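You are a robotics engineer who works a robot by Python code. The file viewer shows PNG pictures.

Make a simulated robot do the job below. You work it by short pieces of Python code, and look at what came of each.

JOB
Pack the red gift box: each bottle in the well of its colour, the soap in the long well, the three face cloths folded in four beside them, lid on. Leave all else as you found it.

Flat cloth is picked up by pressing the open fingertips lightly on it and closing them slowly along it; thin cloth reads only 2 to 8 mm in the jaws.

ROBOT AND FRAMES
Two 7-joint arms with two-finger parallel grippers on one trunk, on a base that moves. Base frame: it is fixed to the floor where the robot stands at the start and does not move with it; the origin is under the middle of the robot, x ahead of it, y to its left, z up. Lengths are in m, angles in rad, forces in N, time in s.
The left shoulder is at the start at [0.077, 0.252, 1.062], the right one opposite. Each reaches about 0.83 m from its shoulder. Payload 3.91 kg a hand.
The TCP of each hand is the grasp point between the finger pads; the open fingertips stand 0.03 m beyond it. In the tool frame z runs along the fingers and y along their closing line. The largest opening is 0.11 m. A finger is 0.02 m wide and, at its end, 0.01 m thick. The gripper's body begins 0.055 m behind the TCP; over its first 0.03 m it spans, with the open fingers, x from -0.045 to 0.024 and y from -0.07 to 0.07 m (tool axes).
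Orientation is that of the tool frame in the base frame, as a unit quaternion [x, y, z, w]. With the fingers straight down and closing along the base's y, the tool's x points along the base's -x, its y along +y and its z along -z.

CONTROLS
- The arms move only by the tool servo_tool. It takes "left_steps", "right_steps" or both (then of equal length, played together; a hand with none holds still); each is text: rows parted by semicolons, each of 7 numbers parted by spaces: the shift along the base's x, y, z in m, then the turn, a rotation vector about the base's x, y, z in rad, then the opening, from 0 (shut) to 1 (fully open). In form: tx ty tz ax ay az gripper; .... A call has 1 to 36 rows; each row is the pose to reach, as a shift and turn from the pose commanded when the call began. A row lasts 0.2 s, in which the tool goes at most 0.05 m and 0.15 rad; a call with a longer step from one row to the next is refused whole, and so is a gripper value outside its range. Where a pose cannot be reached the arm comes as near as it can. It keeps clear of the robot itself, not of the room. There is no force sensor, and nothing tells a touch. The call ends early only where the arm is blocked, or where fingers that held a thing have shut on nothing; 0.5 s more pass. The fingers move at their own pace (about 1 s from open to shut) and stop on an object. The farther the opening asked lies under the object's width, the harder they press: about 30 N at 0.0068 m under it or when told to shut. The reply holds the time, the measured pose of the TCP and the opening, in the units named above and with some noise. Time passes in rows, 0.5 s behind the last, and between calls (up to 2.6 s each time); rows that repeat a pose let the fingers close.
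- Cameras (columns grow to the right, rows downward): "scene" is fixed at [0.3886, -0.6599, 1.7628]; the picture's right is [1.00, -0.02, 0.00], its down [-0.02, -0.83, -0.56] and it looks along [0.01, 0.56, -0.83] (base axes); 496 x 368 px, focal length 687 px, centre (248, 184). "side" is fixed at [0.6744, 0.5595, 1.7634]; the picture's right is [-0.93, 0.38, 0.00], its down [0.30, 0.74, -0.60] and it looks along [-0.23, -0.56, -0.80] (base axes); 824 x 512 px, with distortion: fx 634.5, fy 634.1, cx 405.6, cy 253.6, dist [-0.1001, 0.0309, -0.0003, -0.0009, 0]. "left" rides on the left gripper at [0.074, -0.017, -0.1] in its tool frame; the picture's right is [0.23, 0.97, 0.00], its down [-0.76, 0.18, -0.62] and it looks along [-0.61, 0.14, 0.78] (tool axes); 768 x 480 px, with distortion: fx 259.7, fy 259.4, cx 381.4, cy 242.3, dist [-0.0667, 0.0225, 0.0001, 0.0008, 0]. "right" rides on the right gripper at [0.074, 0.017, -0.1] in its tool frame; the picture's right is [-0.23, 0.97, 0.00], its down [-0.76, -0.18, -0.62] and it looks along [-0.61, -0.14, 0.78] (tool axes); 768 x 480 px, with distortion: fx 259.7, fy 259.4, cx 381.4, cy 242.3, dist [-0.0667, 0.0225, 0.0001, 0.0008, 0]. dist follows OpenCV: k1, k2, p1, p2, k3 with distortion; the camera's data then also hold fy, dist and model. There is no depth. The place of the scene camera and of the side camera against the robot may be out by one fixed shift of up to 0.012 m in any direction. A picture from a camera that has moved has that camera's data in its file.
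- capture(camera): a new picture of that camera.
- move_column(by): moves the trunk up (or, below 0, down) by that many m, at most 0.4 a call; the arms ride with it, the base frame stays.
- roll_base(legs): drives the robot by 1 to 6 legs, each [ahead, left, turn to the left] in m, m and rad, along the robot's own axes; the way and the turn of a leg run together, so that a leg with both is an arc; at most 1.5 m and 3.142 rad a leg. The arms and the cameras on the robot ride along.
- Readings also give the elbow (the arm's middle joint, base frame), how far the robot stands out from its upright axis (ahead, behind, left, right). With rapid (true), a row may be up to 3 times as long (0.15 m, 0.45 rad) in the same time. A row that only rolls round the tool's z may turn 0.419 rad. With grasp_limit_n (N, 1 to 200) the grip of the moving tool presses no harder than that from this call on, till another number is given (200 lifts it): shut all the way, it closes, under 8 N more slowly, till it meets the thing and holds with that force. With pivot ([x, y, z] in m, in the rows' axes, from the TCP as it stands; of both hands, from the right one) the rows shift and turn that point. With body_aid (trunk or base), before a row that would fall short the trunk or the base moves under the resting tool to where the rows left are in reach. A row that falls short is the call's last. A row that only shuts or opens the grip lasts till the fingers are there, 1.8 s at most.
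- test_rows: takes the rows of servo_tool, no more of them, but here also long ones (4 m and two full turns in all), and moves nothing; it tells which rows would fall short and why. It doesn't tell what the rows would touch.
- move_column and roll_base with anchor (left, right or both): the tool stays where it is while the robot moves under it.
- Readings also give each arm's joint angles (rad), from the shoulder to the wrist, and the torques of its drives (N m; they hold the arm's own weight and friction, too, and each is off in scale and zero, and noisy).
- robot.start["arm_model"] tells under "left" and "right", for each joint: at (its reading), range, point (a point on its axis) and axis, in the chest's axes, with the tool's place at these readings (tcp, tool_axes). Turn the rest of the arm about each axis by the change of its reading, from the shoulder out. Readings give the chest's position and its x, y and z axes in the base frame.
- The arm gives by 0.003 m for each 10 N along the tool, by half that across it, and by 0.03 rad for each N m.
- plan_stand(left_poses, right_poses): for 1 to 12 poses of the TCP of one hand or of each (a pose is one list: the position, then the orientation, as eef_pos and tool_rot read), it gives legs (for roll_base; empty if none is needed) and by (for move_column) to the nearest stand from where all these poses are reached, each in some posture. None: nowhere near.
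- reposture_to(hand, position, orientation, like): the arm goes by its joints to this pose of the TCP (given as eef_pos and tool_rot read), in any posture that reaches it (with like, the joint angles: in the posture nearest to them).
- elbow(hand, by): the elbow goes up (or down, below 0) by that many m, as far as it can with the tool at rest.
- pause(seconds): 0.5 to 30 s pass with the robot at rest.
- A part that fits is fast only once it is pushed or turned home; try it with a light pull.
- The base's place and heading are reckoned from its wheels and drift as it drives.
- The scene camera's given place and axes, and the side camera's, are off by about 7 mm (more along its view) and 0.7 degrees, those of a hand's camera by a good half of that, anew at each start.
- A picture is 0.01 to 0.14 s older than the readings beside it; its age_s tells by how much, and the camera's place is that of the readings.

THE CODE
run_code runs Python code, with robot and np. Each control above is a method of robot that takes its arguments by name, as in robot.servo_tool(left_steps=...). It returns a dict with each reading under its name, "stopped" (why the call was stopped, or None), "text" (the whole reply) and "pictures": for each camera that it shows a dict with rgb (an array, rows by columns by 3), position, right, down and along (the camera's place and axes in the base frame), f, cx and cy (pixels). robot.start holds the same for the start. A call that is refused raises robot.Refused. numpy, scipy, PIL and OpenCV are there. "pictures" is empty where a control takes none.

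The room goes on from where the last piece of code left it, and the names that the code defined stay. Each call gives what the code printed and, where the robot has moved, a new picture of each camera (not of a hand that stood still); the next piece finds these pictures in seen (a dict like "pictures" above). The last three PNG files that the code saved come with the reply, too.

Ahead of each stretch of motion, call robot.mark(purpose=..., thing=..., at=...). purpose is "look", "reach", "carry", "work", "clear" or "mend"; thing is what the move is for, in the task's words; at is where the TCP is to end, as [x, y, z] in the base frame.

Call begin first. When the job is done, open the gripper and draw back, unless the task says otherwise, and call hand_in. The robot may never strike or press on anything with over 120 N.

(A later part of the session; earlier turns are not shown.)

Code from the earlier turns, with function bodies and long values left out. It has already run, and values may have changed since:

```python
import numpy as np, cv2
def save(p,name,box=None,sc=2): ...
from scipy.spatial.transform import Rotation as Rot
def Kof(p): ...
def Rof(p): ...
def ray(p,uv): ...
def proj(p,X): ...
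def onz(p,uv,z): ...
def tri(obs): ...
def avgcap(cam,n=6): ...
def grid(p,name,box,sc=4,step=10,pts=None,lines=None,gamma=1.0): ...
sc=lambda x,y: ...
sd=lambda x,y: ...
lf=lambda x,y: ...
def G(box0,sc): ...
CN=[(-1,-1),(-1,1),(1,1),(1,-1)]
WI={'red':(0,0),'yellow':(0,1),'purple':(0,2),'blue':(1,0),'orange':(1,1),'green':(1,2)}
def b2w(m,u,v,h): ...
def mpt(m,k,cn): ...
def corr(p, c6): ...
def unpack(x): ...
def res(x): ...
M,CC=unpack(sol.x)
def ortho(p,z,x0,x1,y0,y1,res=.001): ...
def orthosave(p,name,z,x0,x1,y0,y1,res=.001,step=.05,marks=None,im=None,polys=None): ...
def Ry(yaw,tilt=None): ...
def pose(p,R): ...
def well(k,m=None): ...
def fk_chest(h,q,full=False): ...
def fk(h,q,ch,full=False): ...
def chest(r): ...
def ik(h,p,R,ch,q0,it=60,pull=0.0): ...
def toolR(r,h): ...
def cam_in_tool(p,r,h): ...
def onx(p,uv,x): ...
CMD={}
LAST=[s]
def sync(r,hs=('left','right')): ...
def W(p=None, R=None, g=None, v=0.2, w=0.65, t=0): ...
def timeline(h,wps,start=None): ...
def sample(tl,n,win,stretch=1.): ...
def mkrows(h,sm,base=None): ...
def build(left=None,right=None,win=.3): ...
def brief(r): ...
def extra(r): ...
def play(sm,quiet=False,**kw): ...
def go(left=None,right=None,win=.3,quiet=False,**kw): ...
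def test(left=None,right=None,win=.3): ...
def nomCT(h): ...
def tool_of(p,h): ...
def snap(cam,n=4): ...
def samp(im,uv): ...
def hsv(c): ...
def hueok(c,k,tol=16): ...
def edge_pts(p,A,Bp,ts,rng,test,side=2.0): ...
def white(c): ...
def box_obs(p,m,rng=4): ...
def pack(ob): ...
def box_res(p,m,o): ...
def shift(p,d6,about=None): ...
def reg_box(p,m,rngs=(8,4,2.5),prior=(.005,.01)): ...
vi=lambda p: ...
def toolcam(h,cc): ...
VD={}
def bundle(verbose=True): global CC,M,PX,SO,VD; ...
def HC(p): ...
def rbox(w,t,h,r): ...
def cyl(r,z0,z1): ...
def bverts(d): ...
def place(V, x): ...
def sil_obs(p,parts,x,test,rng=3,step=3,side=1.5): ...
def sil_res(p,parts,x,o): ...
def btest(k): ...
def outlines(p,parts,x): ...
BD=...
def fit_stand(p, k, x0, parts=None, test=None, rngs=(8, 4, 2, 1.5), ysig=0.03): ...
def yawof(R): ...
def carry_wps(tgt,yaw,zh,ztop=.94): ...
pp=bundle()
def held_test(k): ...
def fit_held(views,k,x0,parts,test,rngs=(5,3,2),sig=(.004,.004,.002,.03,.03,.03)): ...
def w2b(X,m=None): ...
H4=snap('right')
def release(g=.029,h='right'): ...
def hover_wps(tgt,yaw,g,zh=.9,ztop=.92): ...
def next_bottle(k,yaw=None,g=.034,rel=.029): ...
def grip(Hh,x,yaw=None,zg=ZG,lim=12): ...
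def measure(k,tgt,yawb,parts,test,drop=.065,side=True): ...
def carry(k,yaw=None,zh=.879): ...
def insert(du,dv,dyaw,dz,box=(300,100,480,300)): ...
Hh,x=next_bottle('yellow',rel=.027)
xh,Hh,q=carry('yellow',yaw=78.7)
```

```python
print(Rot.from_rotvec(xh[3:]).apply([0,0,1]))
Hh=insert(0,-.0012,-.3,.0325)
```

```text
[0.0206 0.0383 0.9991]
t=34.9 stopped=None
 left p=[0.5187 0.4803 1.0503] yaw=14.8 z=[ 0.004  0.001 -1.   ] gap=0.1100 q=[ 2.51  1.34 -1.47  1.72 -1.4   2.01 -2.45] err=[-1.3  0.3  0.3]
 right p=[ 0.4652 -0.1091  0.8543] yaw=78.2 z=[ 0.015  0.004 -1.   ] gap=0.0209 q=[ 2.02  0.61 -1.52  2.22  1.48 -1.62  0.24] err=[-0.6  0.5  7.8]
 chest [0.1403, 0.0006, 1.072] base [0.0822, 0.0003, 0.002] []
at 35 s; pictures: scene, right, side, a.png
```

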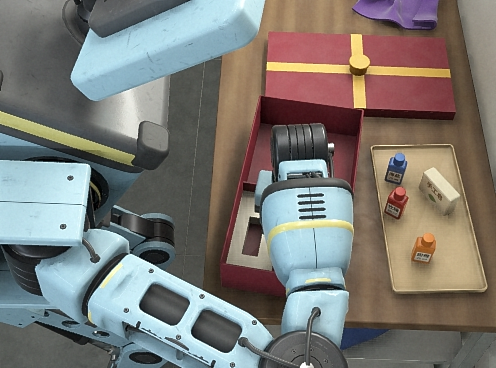

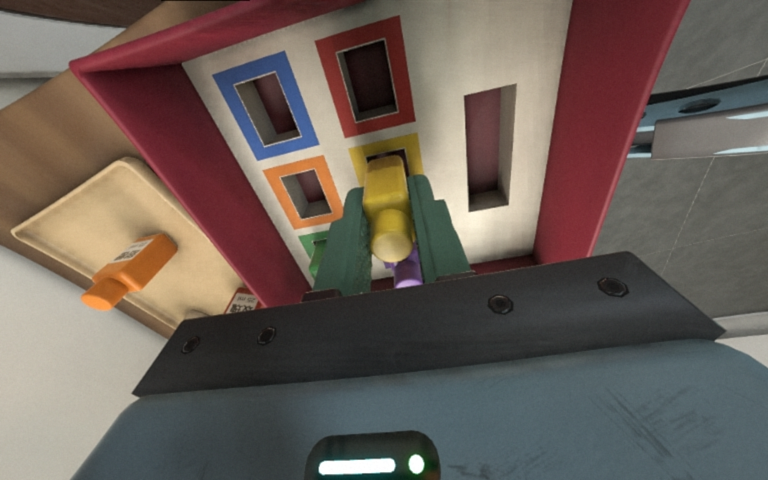

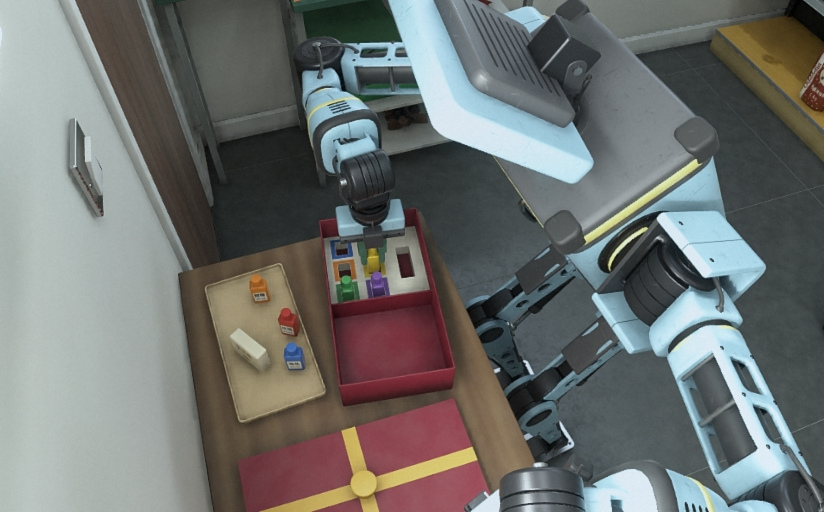

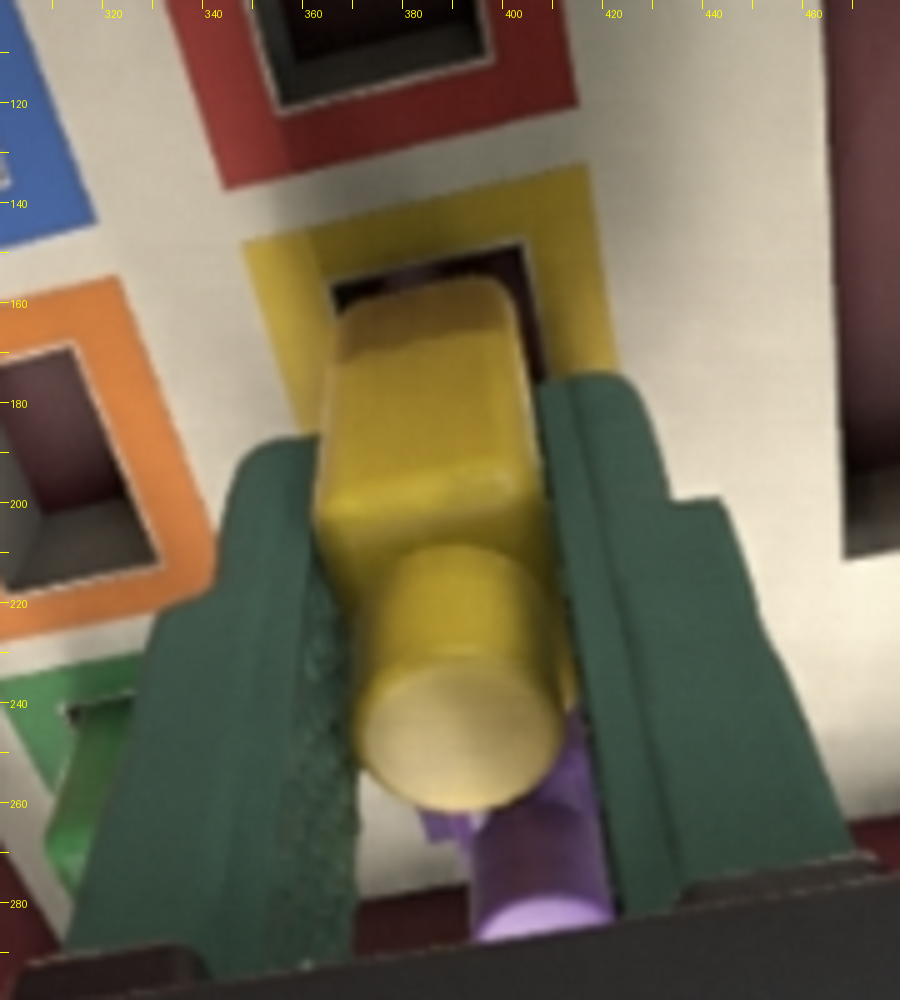

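```python
Dd=snap('side'); Ss=snap('scene')
q,o,d=reg_box(shift(HC(Hh),VD[9],Hh['tcp']),M,prior=(.003,.005)); print('reg',len(o['t']),round(o['rms'],2),d)
qd,od,dd=reg_box(pp[1]|{'rgb':Dd['rgb']},M); print('side reg',len(od['t']),od['rms'],dd, proj(qd,well('orange'))-proj(pp[1],well('orange')))
x0=xh.copy(); x0[2]=M['zt']+M['hi']-.001
xj,O=fit_held([q,pp[1]|{'rgb':Dd['rgb']}],'yellow',x0,bverts(BD),held_test('yellow'),rngs=(5,3,2),sig=(.003,.003,.003,.04,.04,.03))
print(xj,((w2b(xj)-w2b(well('yellow')))*1000).round(1),Rot.from_rotvec(xj[3:]).apply([0,0,1]))
grid(q,'a.png',(340,125,440,275),9,lines=outlines(q,bverts(BD),xj)+[proj(q,np.array([mpt(M,'i_yellow',c) for c in CN+CN[:1]]))],pts=O[0][:,4:6])
grid(Dd,'b.png',(345,235,405,295),16,lines=outlines(pp[1],bverts(BD),xj))
grid(q,'c.png',(345,135,425,195),14)
```

```text
reg 105 0.18 [ 0.0011  0.0002  0.0002 -0.0011  0.0035 -0.0025]
side reg 89 0.11144028003566123 [ 0.0019 -0.0009  0.0006  0.0013  0.0032  0.0017] [-0.0083  0.0404]
[ 0.4676 -0.1106  0.8023 -0.0096  0.0204  1.354 ] [1.1 0.2 0. ] [0.0092 0.0187 0.9998]
at 35 s; pictures: a.png, b.png, c.png
```

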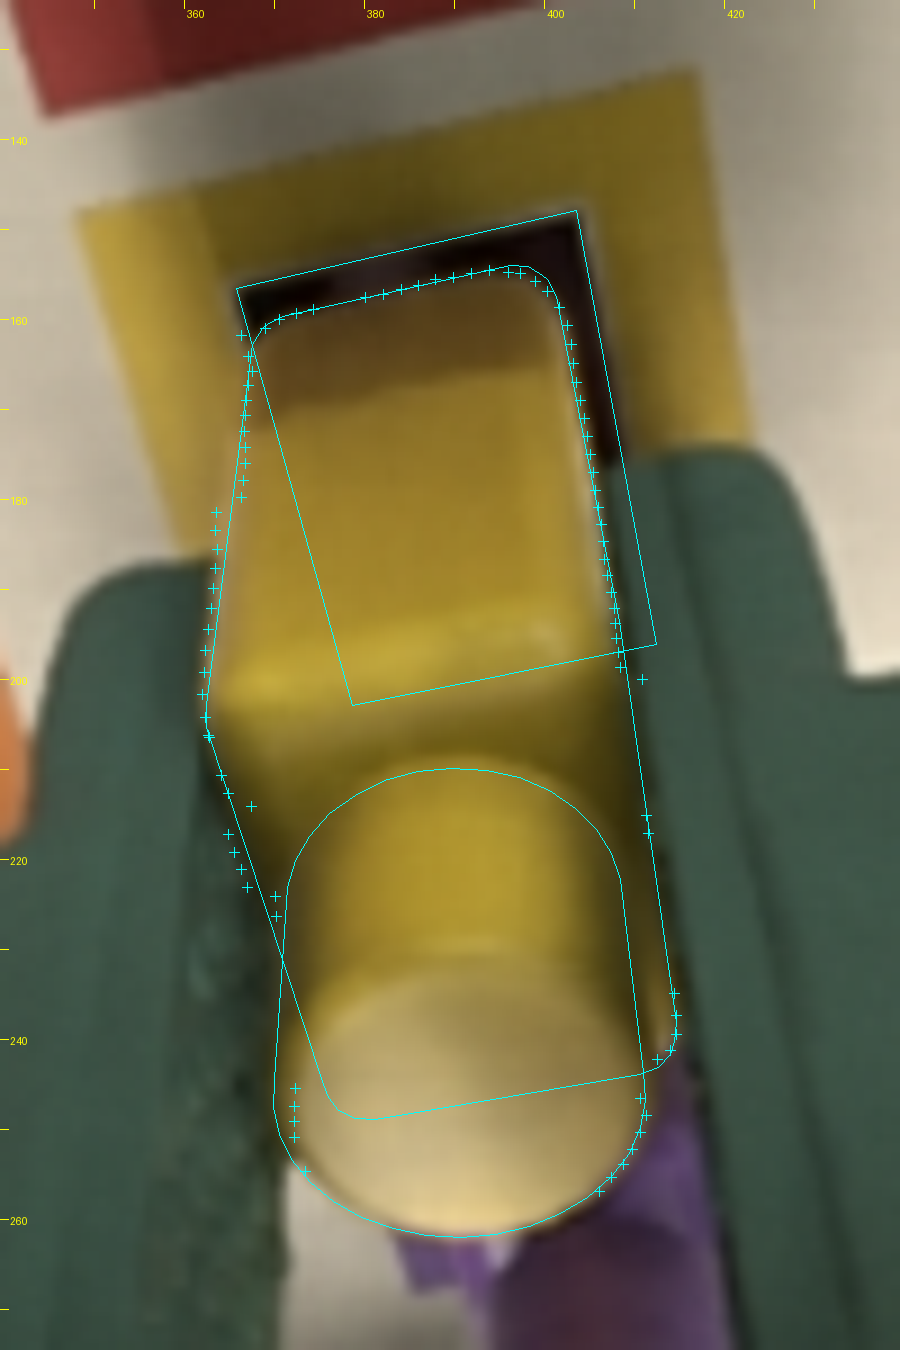

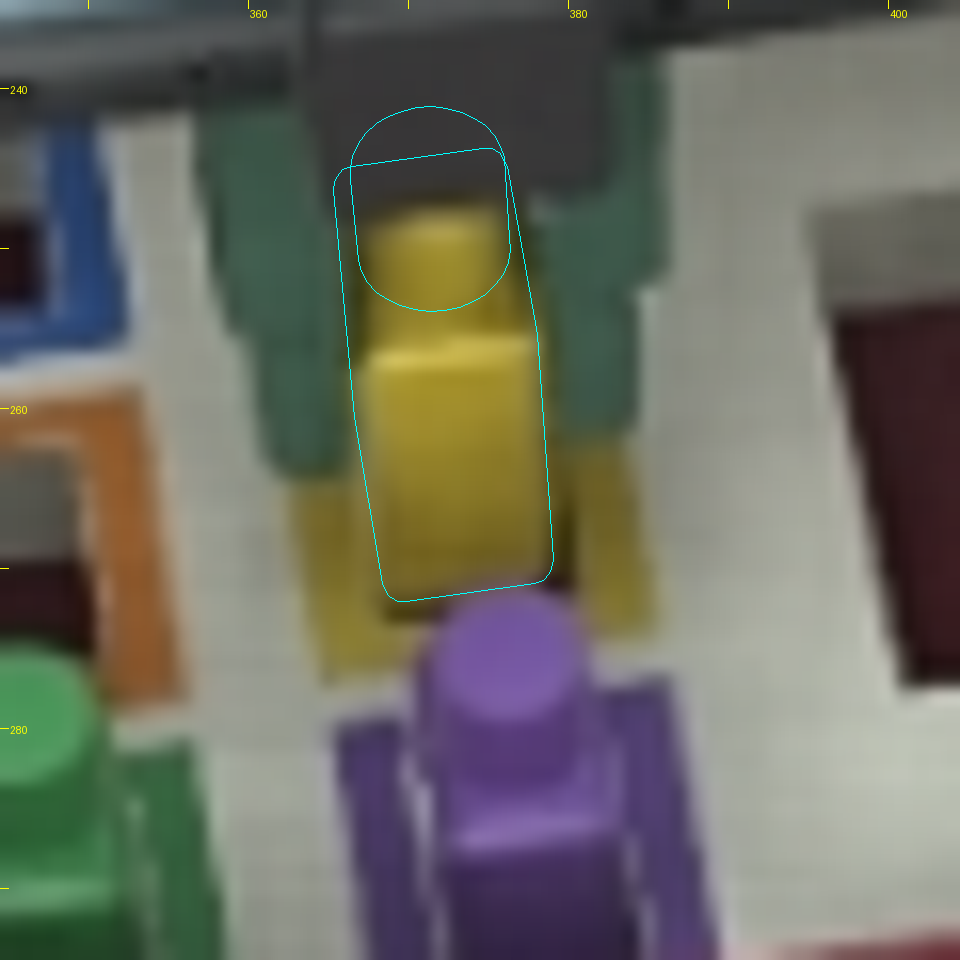

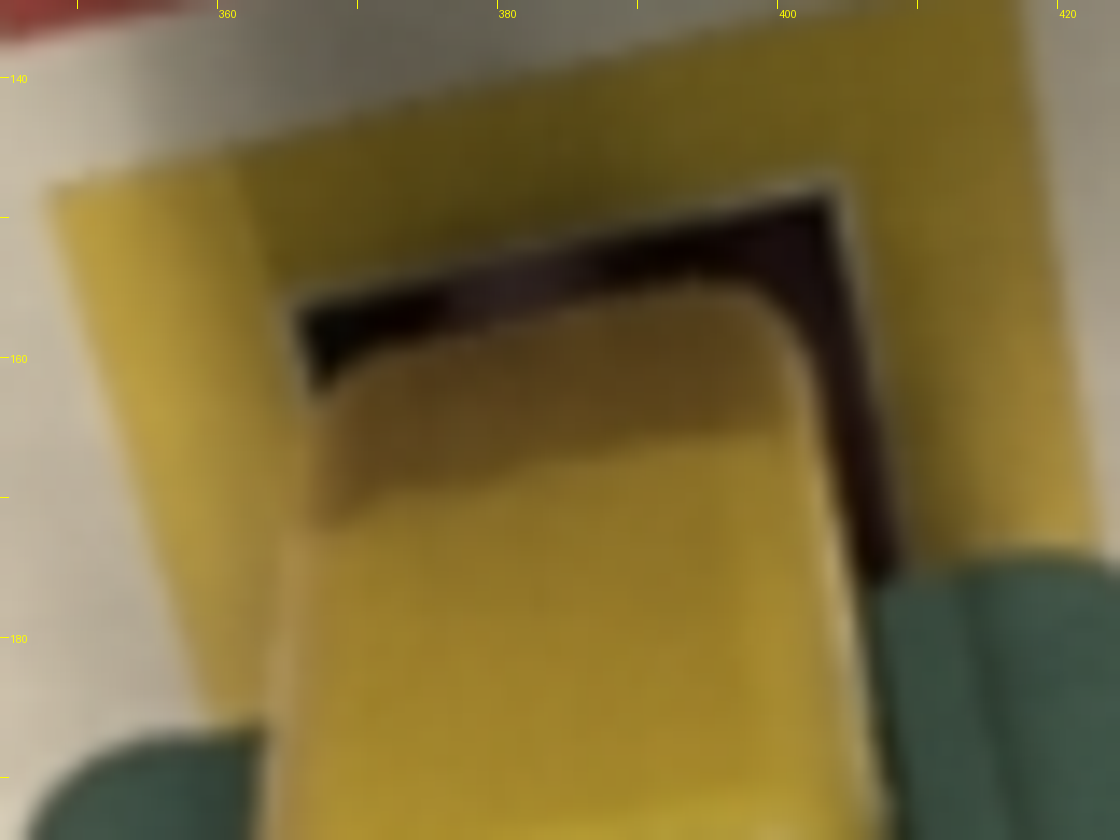

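```python
tcR=toolcam('right',CC['right'])
def in_tool(q,X): return tcR['position']+Rof(tcR).T@(Rof(q)@(np.array(X)-q['position']))
def well_in_tool(q,k):
    c=well(k) if k in WI else b2w(M,M['su'],M['sv'],M['hi'])
    a=in_tool(q,c); v=in_tool(q,c+[-np.sin(M['yaw']),np.cos(M['yaw']),0])-a; dn=in_tool(q,c-[0,0,1])-a
    return a,np.degrees(np.arctan2(v[1],-v[0])),dn
q4,o4,d4=reg_box(shift(HC(H4),VD[9],H4['tcp']),M,prior=(.003,.005))
print('purple in',well_in_tool(q4,'purple')); print('purple hover',well_in_tool(pp[9],'purple')); print('yellow jam',well_in_tool(q,'yellow'))
print('green in',onz(tcR,(383.0,155.8),.0445),'purple front',onz(tcR,(384.4,157.4),.0445))
print('yellow foot',in_tool(q,xj[:3]),in_tool(q,place(np.array([[0,0,.05]]),xj)[0]))
grid(q4,'a.png',(345,135,425,195),14,lines=[proj(q4,np.array([mpt(M,'i_purple',c) for c in CN+CN[:1]]))])
```

```text
purple in (array([0.0005, 0.0006, 0.0451]), np.float64(-1.1002139995966238), array([-0.002 , -0.0035,  1.    ]))
purple hover (array([-0.0019,  0.0013,  0.0847]), np.float64(0.39459069830564925), array([-0.0025,  0.0001,  1.    ]))
yellow jam (array([0.0005, 0.0014, 0.0536]), np.float64(-0.1143667028720534), array([0.0032, 0.0052, 1.    ]))
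green in [0.0177 0.0008 0.0445] purple front [0.0166 0.0014 0.0445]
yellow foot [0.0003 0.0003 0.0535] [-0.0009 -0.0002  0.0035]
at 35 s; pictures: a.png
```

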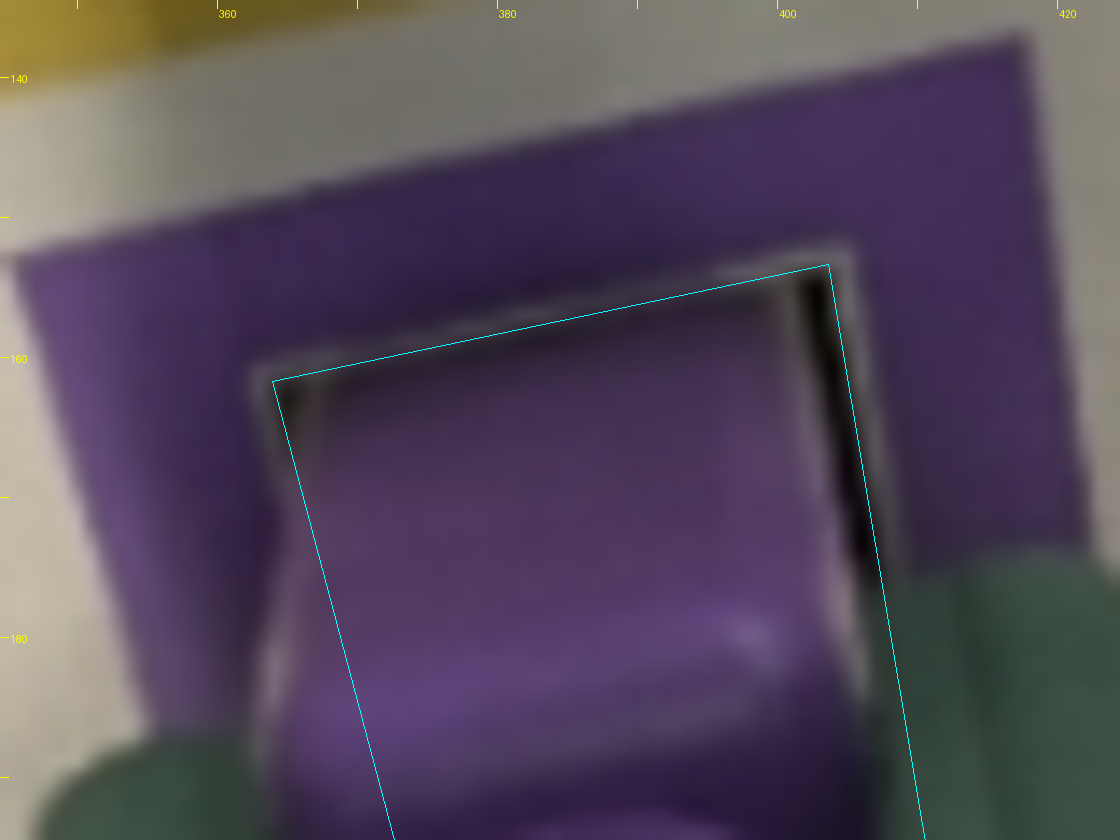

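```python
robot.mark(purpose='mend',thing='yellow bottle',at=[.465,-.109,.838])
p0=CMD['right'][0].copy(); ub=np.array([np.cos(M['yaw']),np.sin(M['yaw']),0]); vb=np.array([-ub[1],ub[0],0])
r=go(right=[W(p0+[0,0,.009],v=.04),W(p0+[0,0,.011]-.001*ub,v=.02)])
def look_well(k,box=(340,115,440,265)):
    Hh=snap('right'); q,o,d=reg_box(shift(HC(Hh),VD[9],Hh['tcp']),M,prior=(.003,.005))
    a,yw,dn=well_in_tool(q,k); print('reg',len(o['t']),round(o['rms'],2),'well in tool mm',(a*1000).round(2),'yaw',round(yw,2),'down',dn)
    grid(q,'a.png',box,8,lines=[proj(q,np.array([mpt(M,'i_'+k if k in WI else k,c) for c in CN+CN[:1]]))]); return Hh,q,a,yw
Hh,q,a,yw=look_well('yellow')
```

```text
t=36.0 stopped=None
 left p=[0.5198 0.4799 1.0506] yaw=14.8 z=[ 0.004  0.001 -1.   ] gap=0.1100 q=[ 2.51  1.34 -1.47  1.72 -1.4   2.01 -2.45] err=[-0.2 -0.1  0.6]
 right p=[ 0.4645 -0.1099  0.8572] yaw=78.2 z=[ 0.002  0.004 -1.   ] gap=0.0206 q=[ 2.03  0.61 -1.51  2.22  1.5  -1.62  0.24] err=[-0.3 -0.6 -0.3]
 chest [0.1407, 0.0002, 1.0718] base [0.0821, 0.0002, 0.002] []
reg 106 0.15 well in tool mm [-0.82 -0.11 56.29] yaw -0.12 down [-0.0009 -0.0056  1.    ]
at 36 s; pictures: scene, right, side, a.png
```

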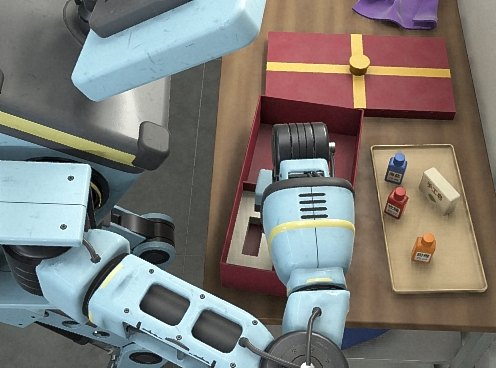

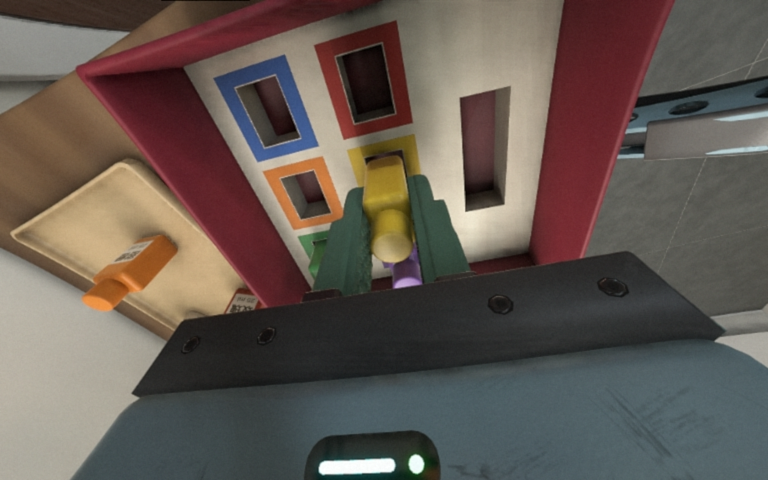

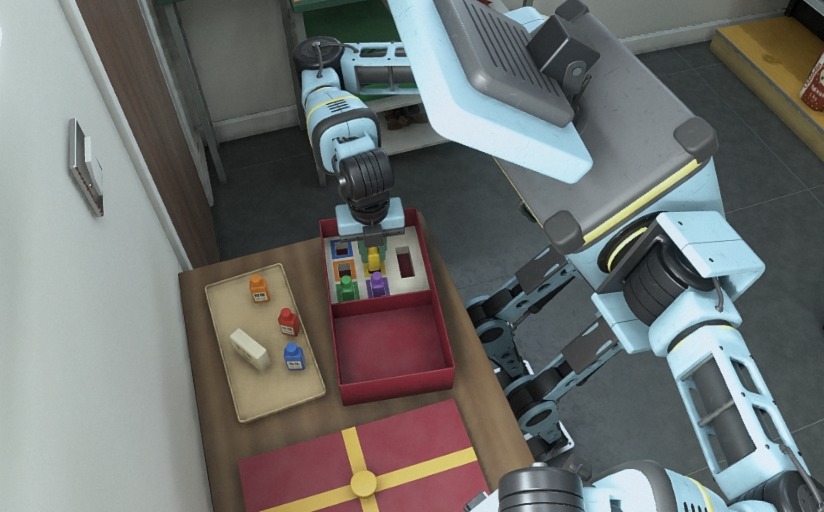

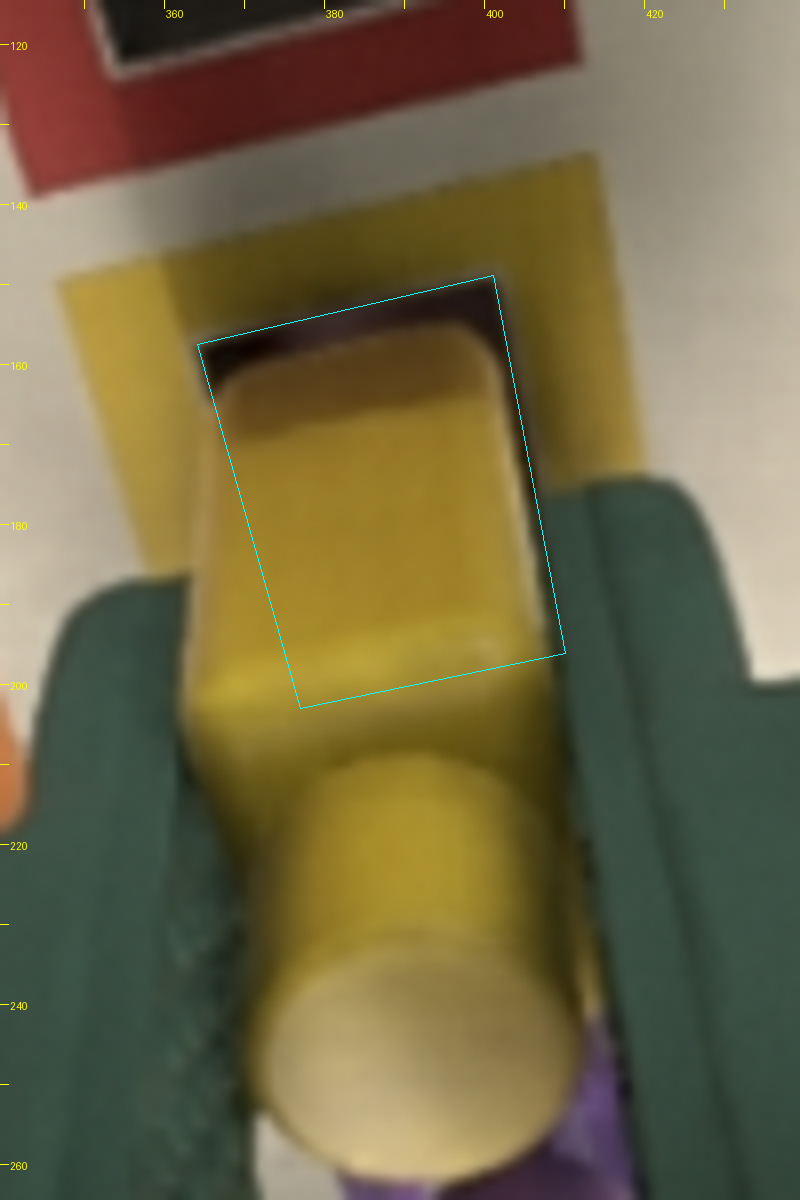

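```python
def insert2(du,dv,dyaw,gapz,depth,box=(320,110,460,280)):
    p0=CMD['right'][0].copy(); d=du*ub+dv*vb; R1=Ry(yawof(CMD['right'][1])+dyaw); e0=LAST[0]['right_eef_pos'][2]-p0[2]
    r=go(right=[W(p0+d-[0,0,max(gapz-.004,gapz*.4)],R1,v=.03),W(p0+d-[0,0,gapz+.004],v=.03)],quiet=True,win=.2)
    e=r['right_eef_pos'][2]-CMD['right'][0][2]; print('short by',round(e*1000,1))
    if e<.0016: r=go(right=[W(p0+d-[0,0,gapz+depth],v=.05)],win=.2)
    Hh=snap('right'); grid(Hh,'a.png',box,6); return Hh
Hh=insert2(.0002,.0008,0,.003,.0195)
```

```text
short by -0.3
t=38.0 stopped=None
 left p=[0.5198 0.48   1.0504] yaw=14.8 z=[ 0.004  0.001 -1.   ] gap=0.1100 q=[ 2.51  1.34 -1.47  1.72 -1.4   2.01 -2.45] err=[-0.2 -0.   0.4]
 right p=[ 0.4643 -0.1086  0.835 ] yaw=78.2 z=[ 0.002  0.004 -1.   ] gap=0.0206 q=[ 2.    0.61 -1.56  2.22  1.44 -1.58  0.24] err=[-0.9  0.  -0. ]
 chest [0.1407, 0.0003, 1.072] base [0.0821, 0.0002, 0.002] []
at 38 s; pictures: scene, right, side, a.png
```

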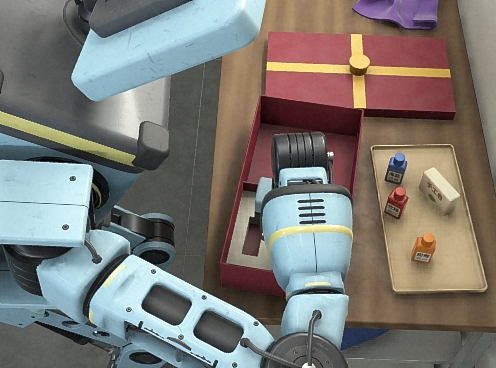

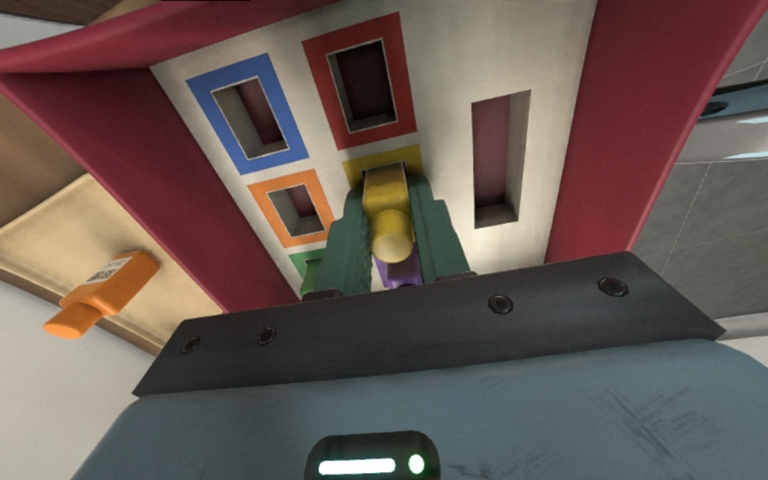

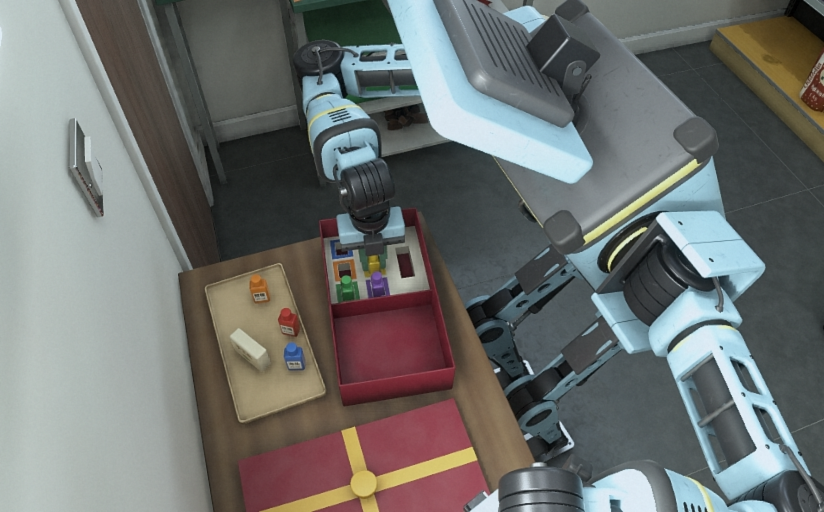

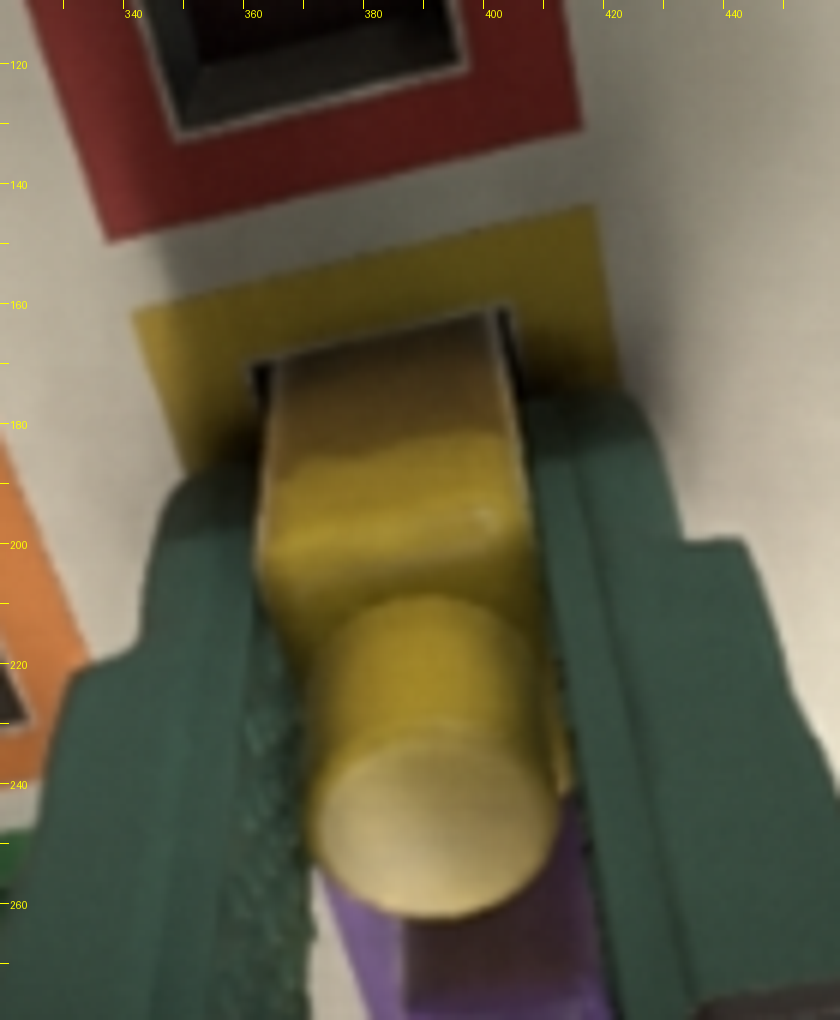

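```python
def fetch(k,rel):
    Hh,x=next_bottle(k,rel=rel)
    import shutil; shutil.copy('a.png','c.png')
    if np.linalg.norm(x[:2]-Hh['tcp'][:2])>.004: print('check'); return None
    grip(Hh,x)
    xh,Hh,q=carry(k,yaw=78.4,zh=.874)
    a,yw,dn=well_in_tool(q,k); print('well in tool',(a*1000).round(2),yw,dn,'foot in tool',(in_tool(q,xh[:3])*1000).round(2),Rot.from_rotvec(xh[3:]).apply([0,0,1]))
    return xh,Hh,q
OFFW=np.array([-.001,.002,0])
out=fetch('orange',.029)
```

```text
t=42.3 stopped=None
 left p=[0.5198 0.48   1.0505] yaw=14.8 z=[ 0.004  0.001 -1.   ] gap=0.1100 q=[ 2.52  1.34 -1.47  1.72 -1.4   2.02 -2.45] err=[-0.2 -0.   0.5]
 right p=[ 0.6819 -0.1361  0.9001] yaw=-10.9 z=[-0.004  0.002 -1.   ] gap=0.0346 q=[ 2.14  0.42 -1.49  1.34  1.57 -1.65  1.11] err=[-0.1 -0.   0.1]
 chest [0.1412, 0.0003, 1.0713] base [0.0821, 0.0002, 0.002] []
orange [ 0.6803 -0.1357  0.7795  0.      0.     -0.1831] -10.492357005606555 43 0.46188040013869425 vs tcp [-0.0016  0.0006]
gap 0.0204
t=48.6 stopped=None
 left p=[0.5198 0.4799 1.0506] yaw=14.8 z=[ 0.004  0.001 -1.   ] gap=0.1100 q=[ 2.51  1.34 -1.47  1.72 -1.4   2.01 -2.45] err=[-0.2 -0.1  0.6]
 right p=[ 0.5188 -0.1202  0.8738] yaw=78.2 z=[-0.003  0.    -1.   ] gap=0.0203 q=[ 2.07  0.61 -1.49  2.05  1.54 -1.64  0.06] err=[-0.6  0.1 -0.2]
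 chest [0.1406, -0.0, 1.0725] base [0.0821, 0.0002, 0.002] []
reg 104 0.14 [ 0.0005 -0.0005 -0.0001  0.0045  0.0054 -0.0007]
tool in world [ 0.5202 -0.1218  0.8757] 77.94 [-0.0112  0.0039 -0.9999]
foot [ 0.5199 -0.121   0.8052 -0.0024  0.0315  1.4085] yaw 80.7 off (u,v,h) mm [-0.8  1.2  2.9] [84, 19]
well in tool [ 0.56 -1.17 73.37] -0.26231502305044074 [ 0.0015 -0.0118  0.9999] foot in tool [-0.65 -0.36 70.49] [0.0206 0.0204 0.9996]
at 49 s; pictures: scene, right, side, c.png, a.png, b.png
```

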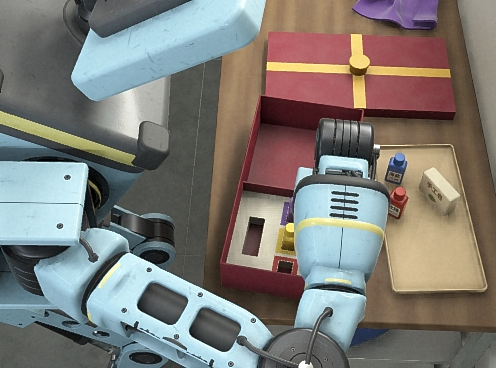

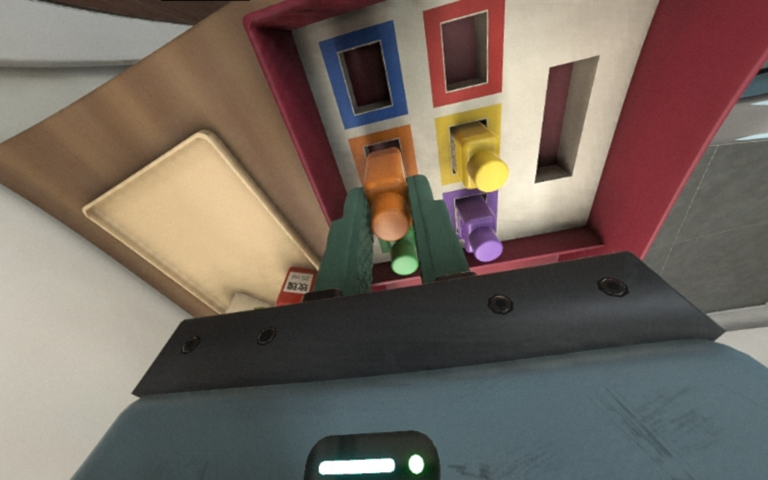

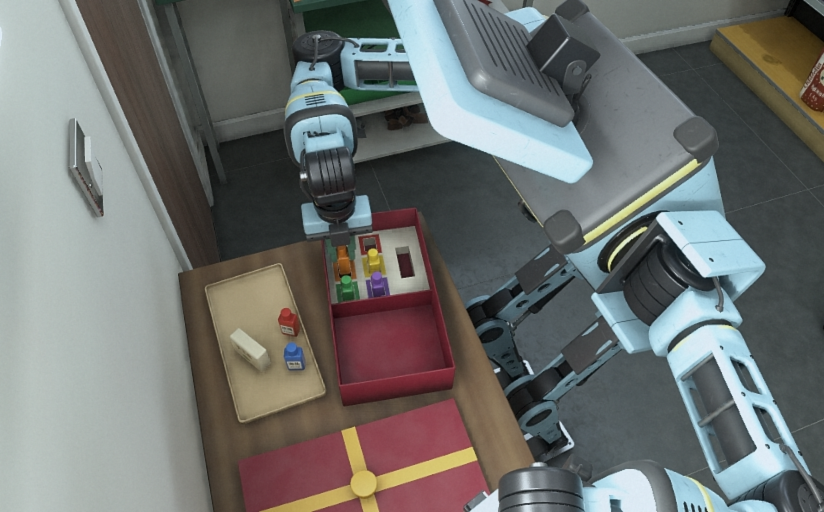

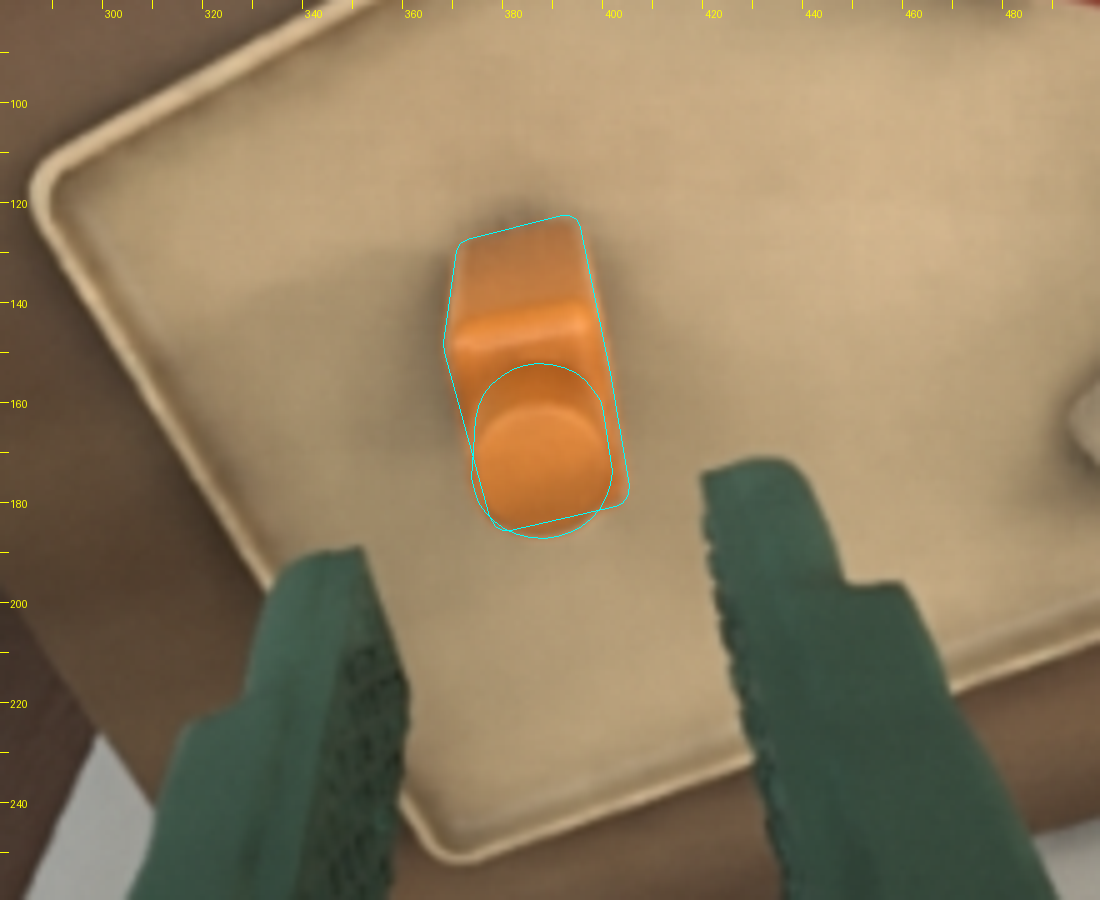

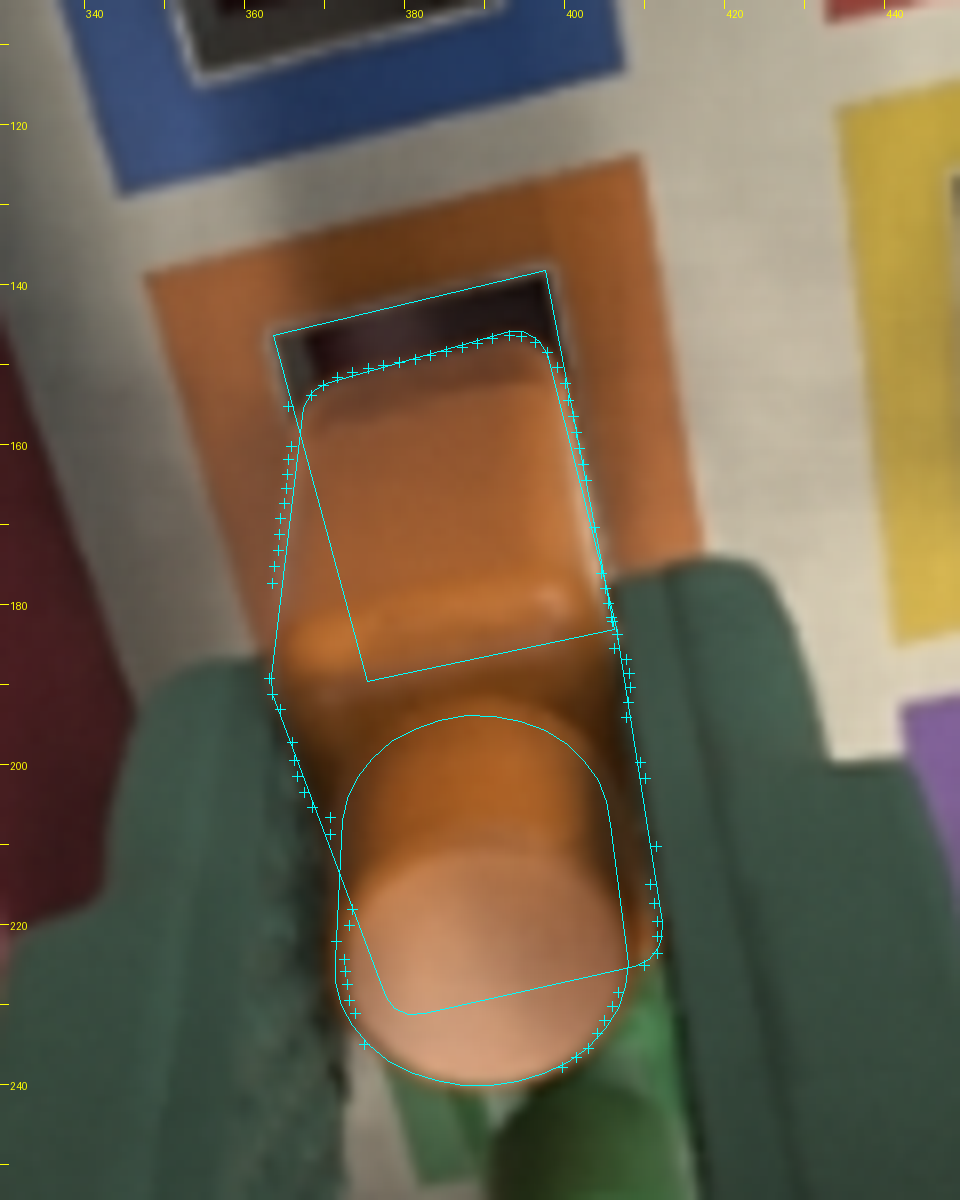

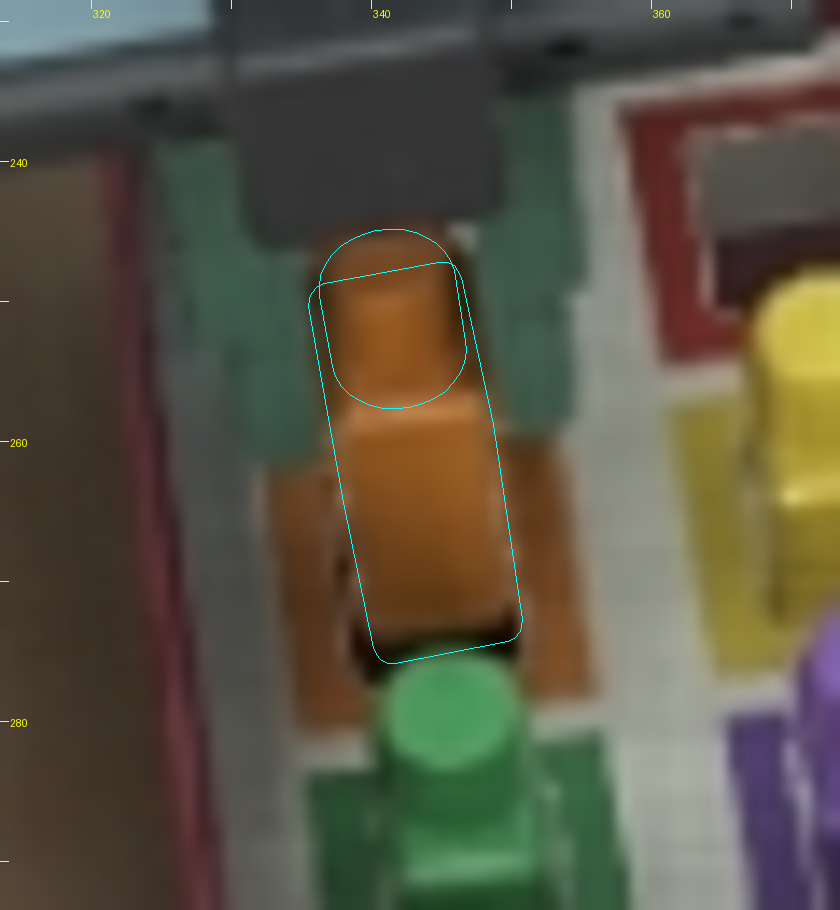

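```python
Hh=insert2(.001,0,-.1,.0075,.021)
```

```text
short by 4.7
at 49 s; pictures: scene, right, side, a.png
```

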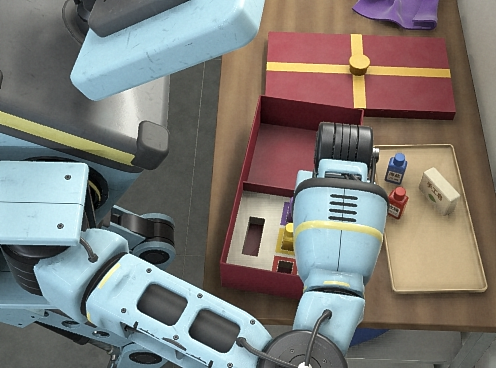

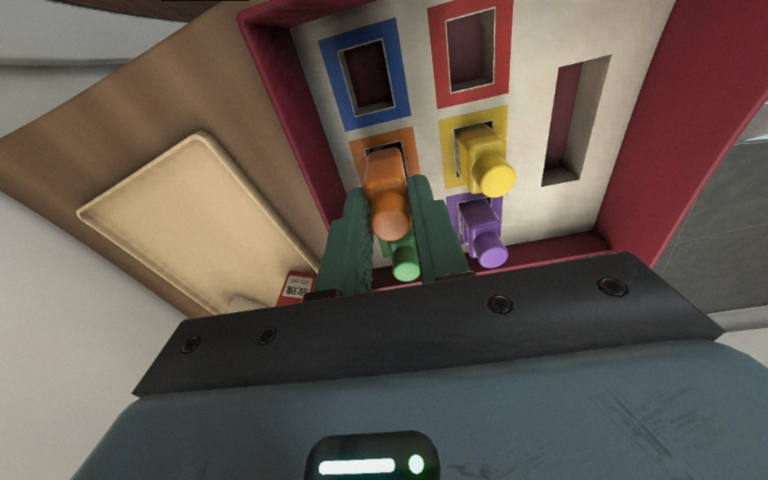

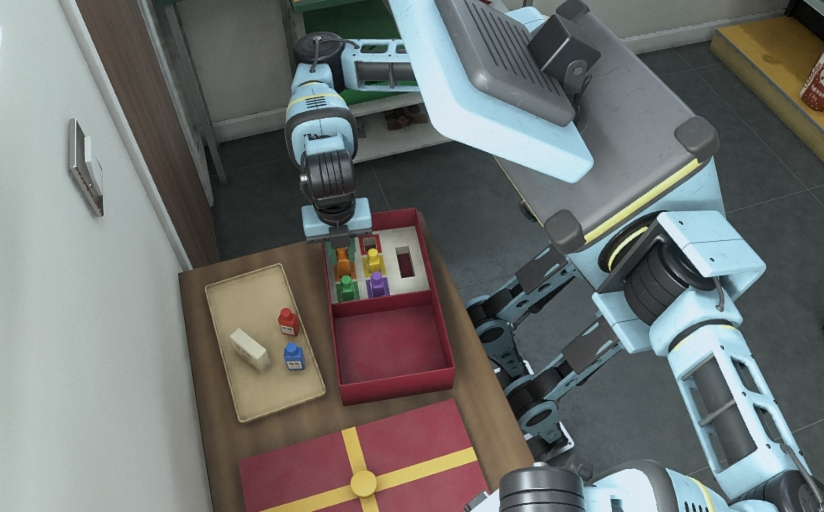

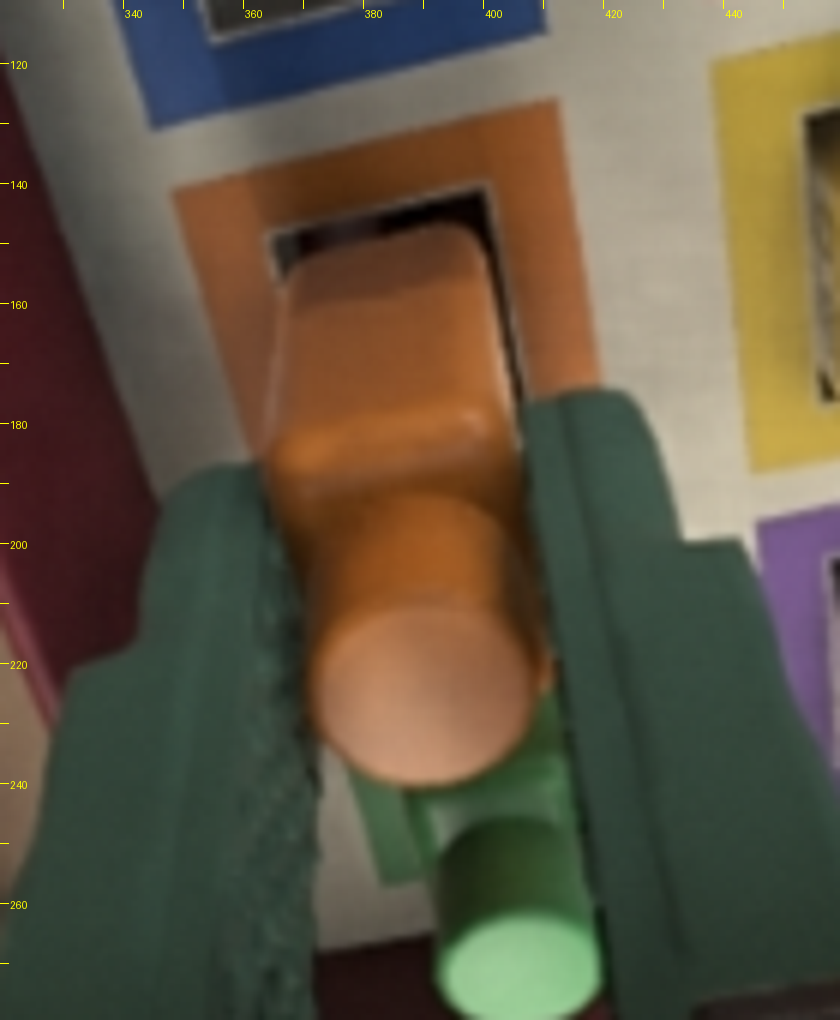

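```python
print(brief(LAST[0]))
Hh,q,a,yw=look_well('orange')
Dd=snap('side')
grid(q,'b.png',(345,130,425,190),14,lines=[proj(q,np.array([mpt(M,'i_orange',c) for c in CN+CN[:1]]))],gamma=.7)
grid(Dd,'c.png',(325,245,365,290),22,lines=[proj(pp[1],np.array([mpt(M,'i_orange',c) for c in CN+CN[:1]]))],gamma=.7)
```

```text
t=49.4 stopped=None
 left p=[0.5192 0.4801 1.0505] yaw=14.8 z=[ 0.004  0.001 -1.   ] gap=0.1100 q=[ 2.51  1.34 -1.47  1.72 -1.4   2.01 -2.45] err=[-0.8  0.1  0.5]
 right p=[ 0.5193 -0.1207  0.8672] yaw=78.4 z=[ 0.003  0.005 -1.   ] gap=0.0204 q=[ 2.05  0.62 -1.49  2.05  1.52 -1.62  0.05] err=[-1.1 -0.1  4.7]
 chest [0.1399, 0.0003, 1.0726] base [0.0821, 0.0002, 0.002]
reg 102 0.2 well in tool mm [ 0.86 -0.03 66.78] yaw -0.29 down [ 0.0056 -0.0077  1.    ]
at 49 s; pictures: a.png, b.png, c.png
```

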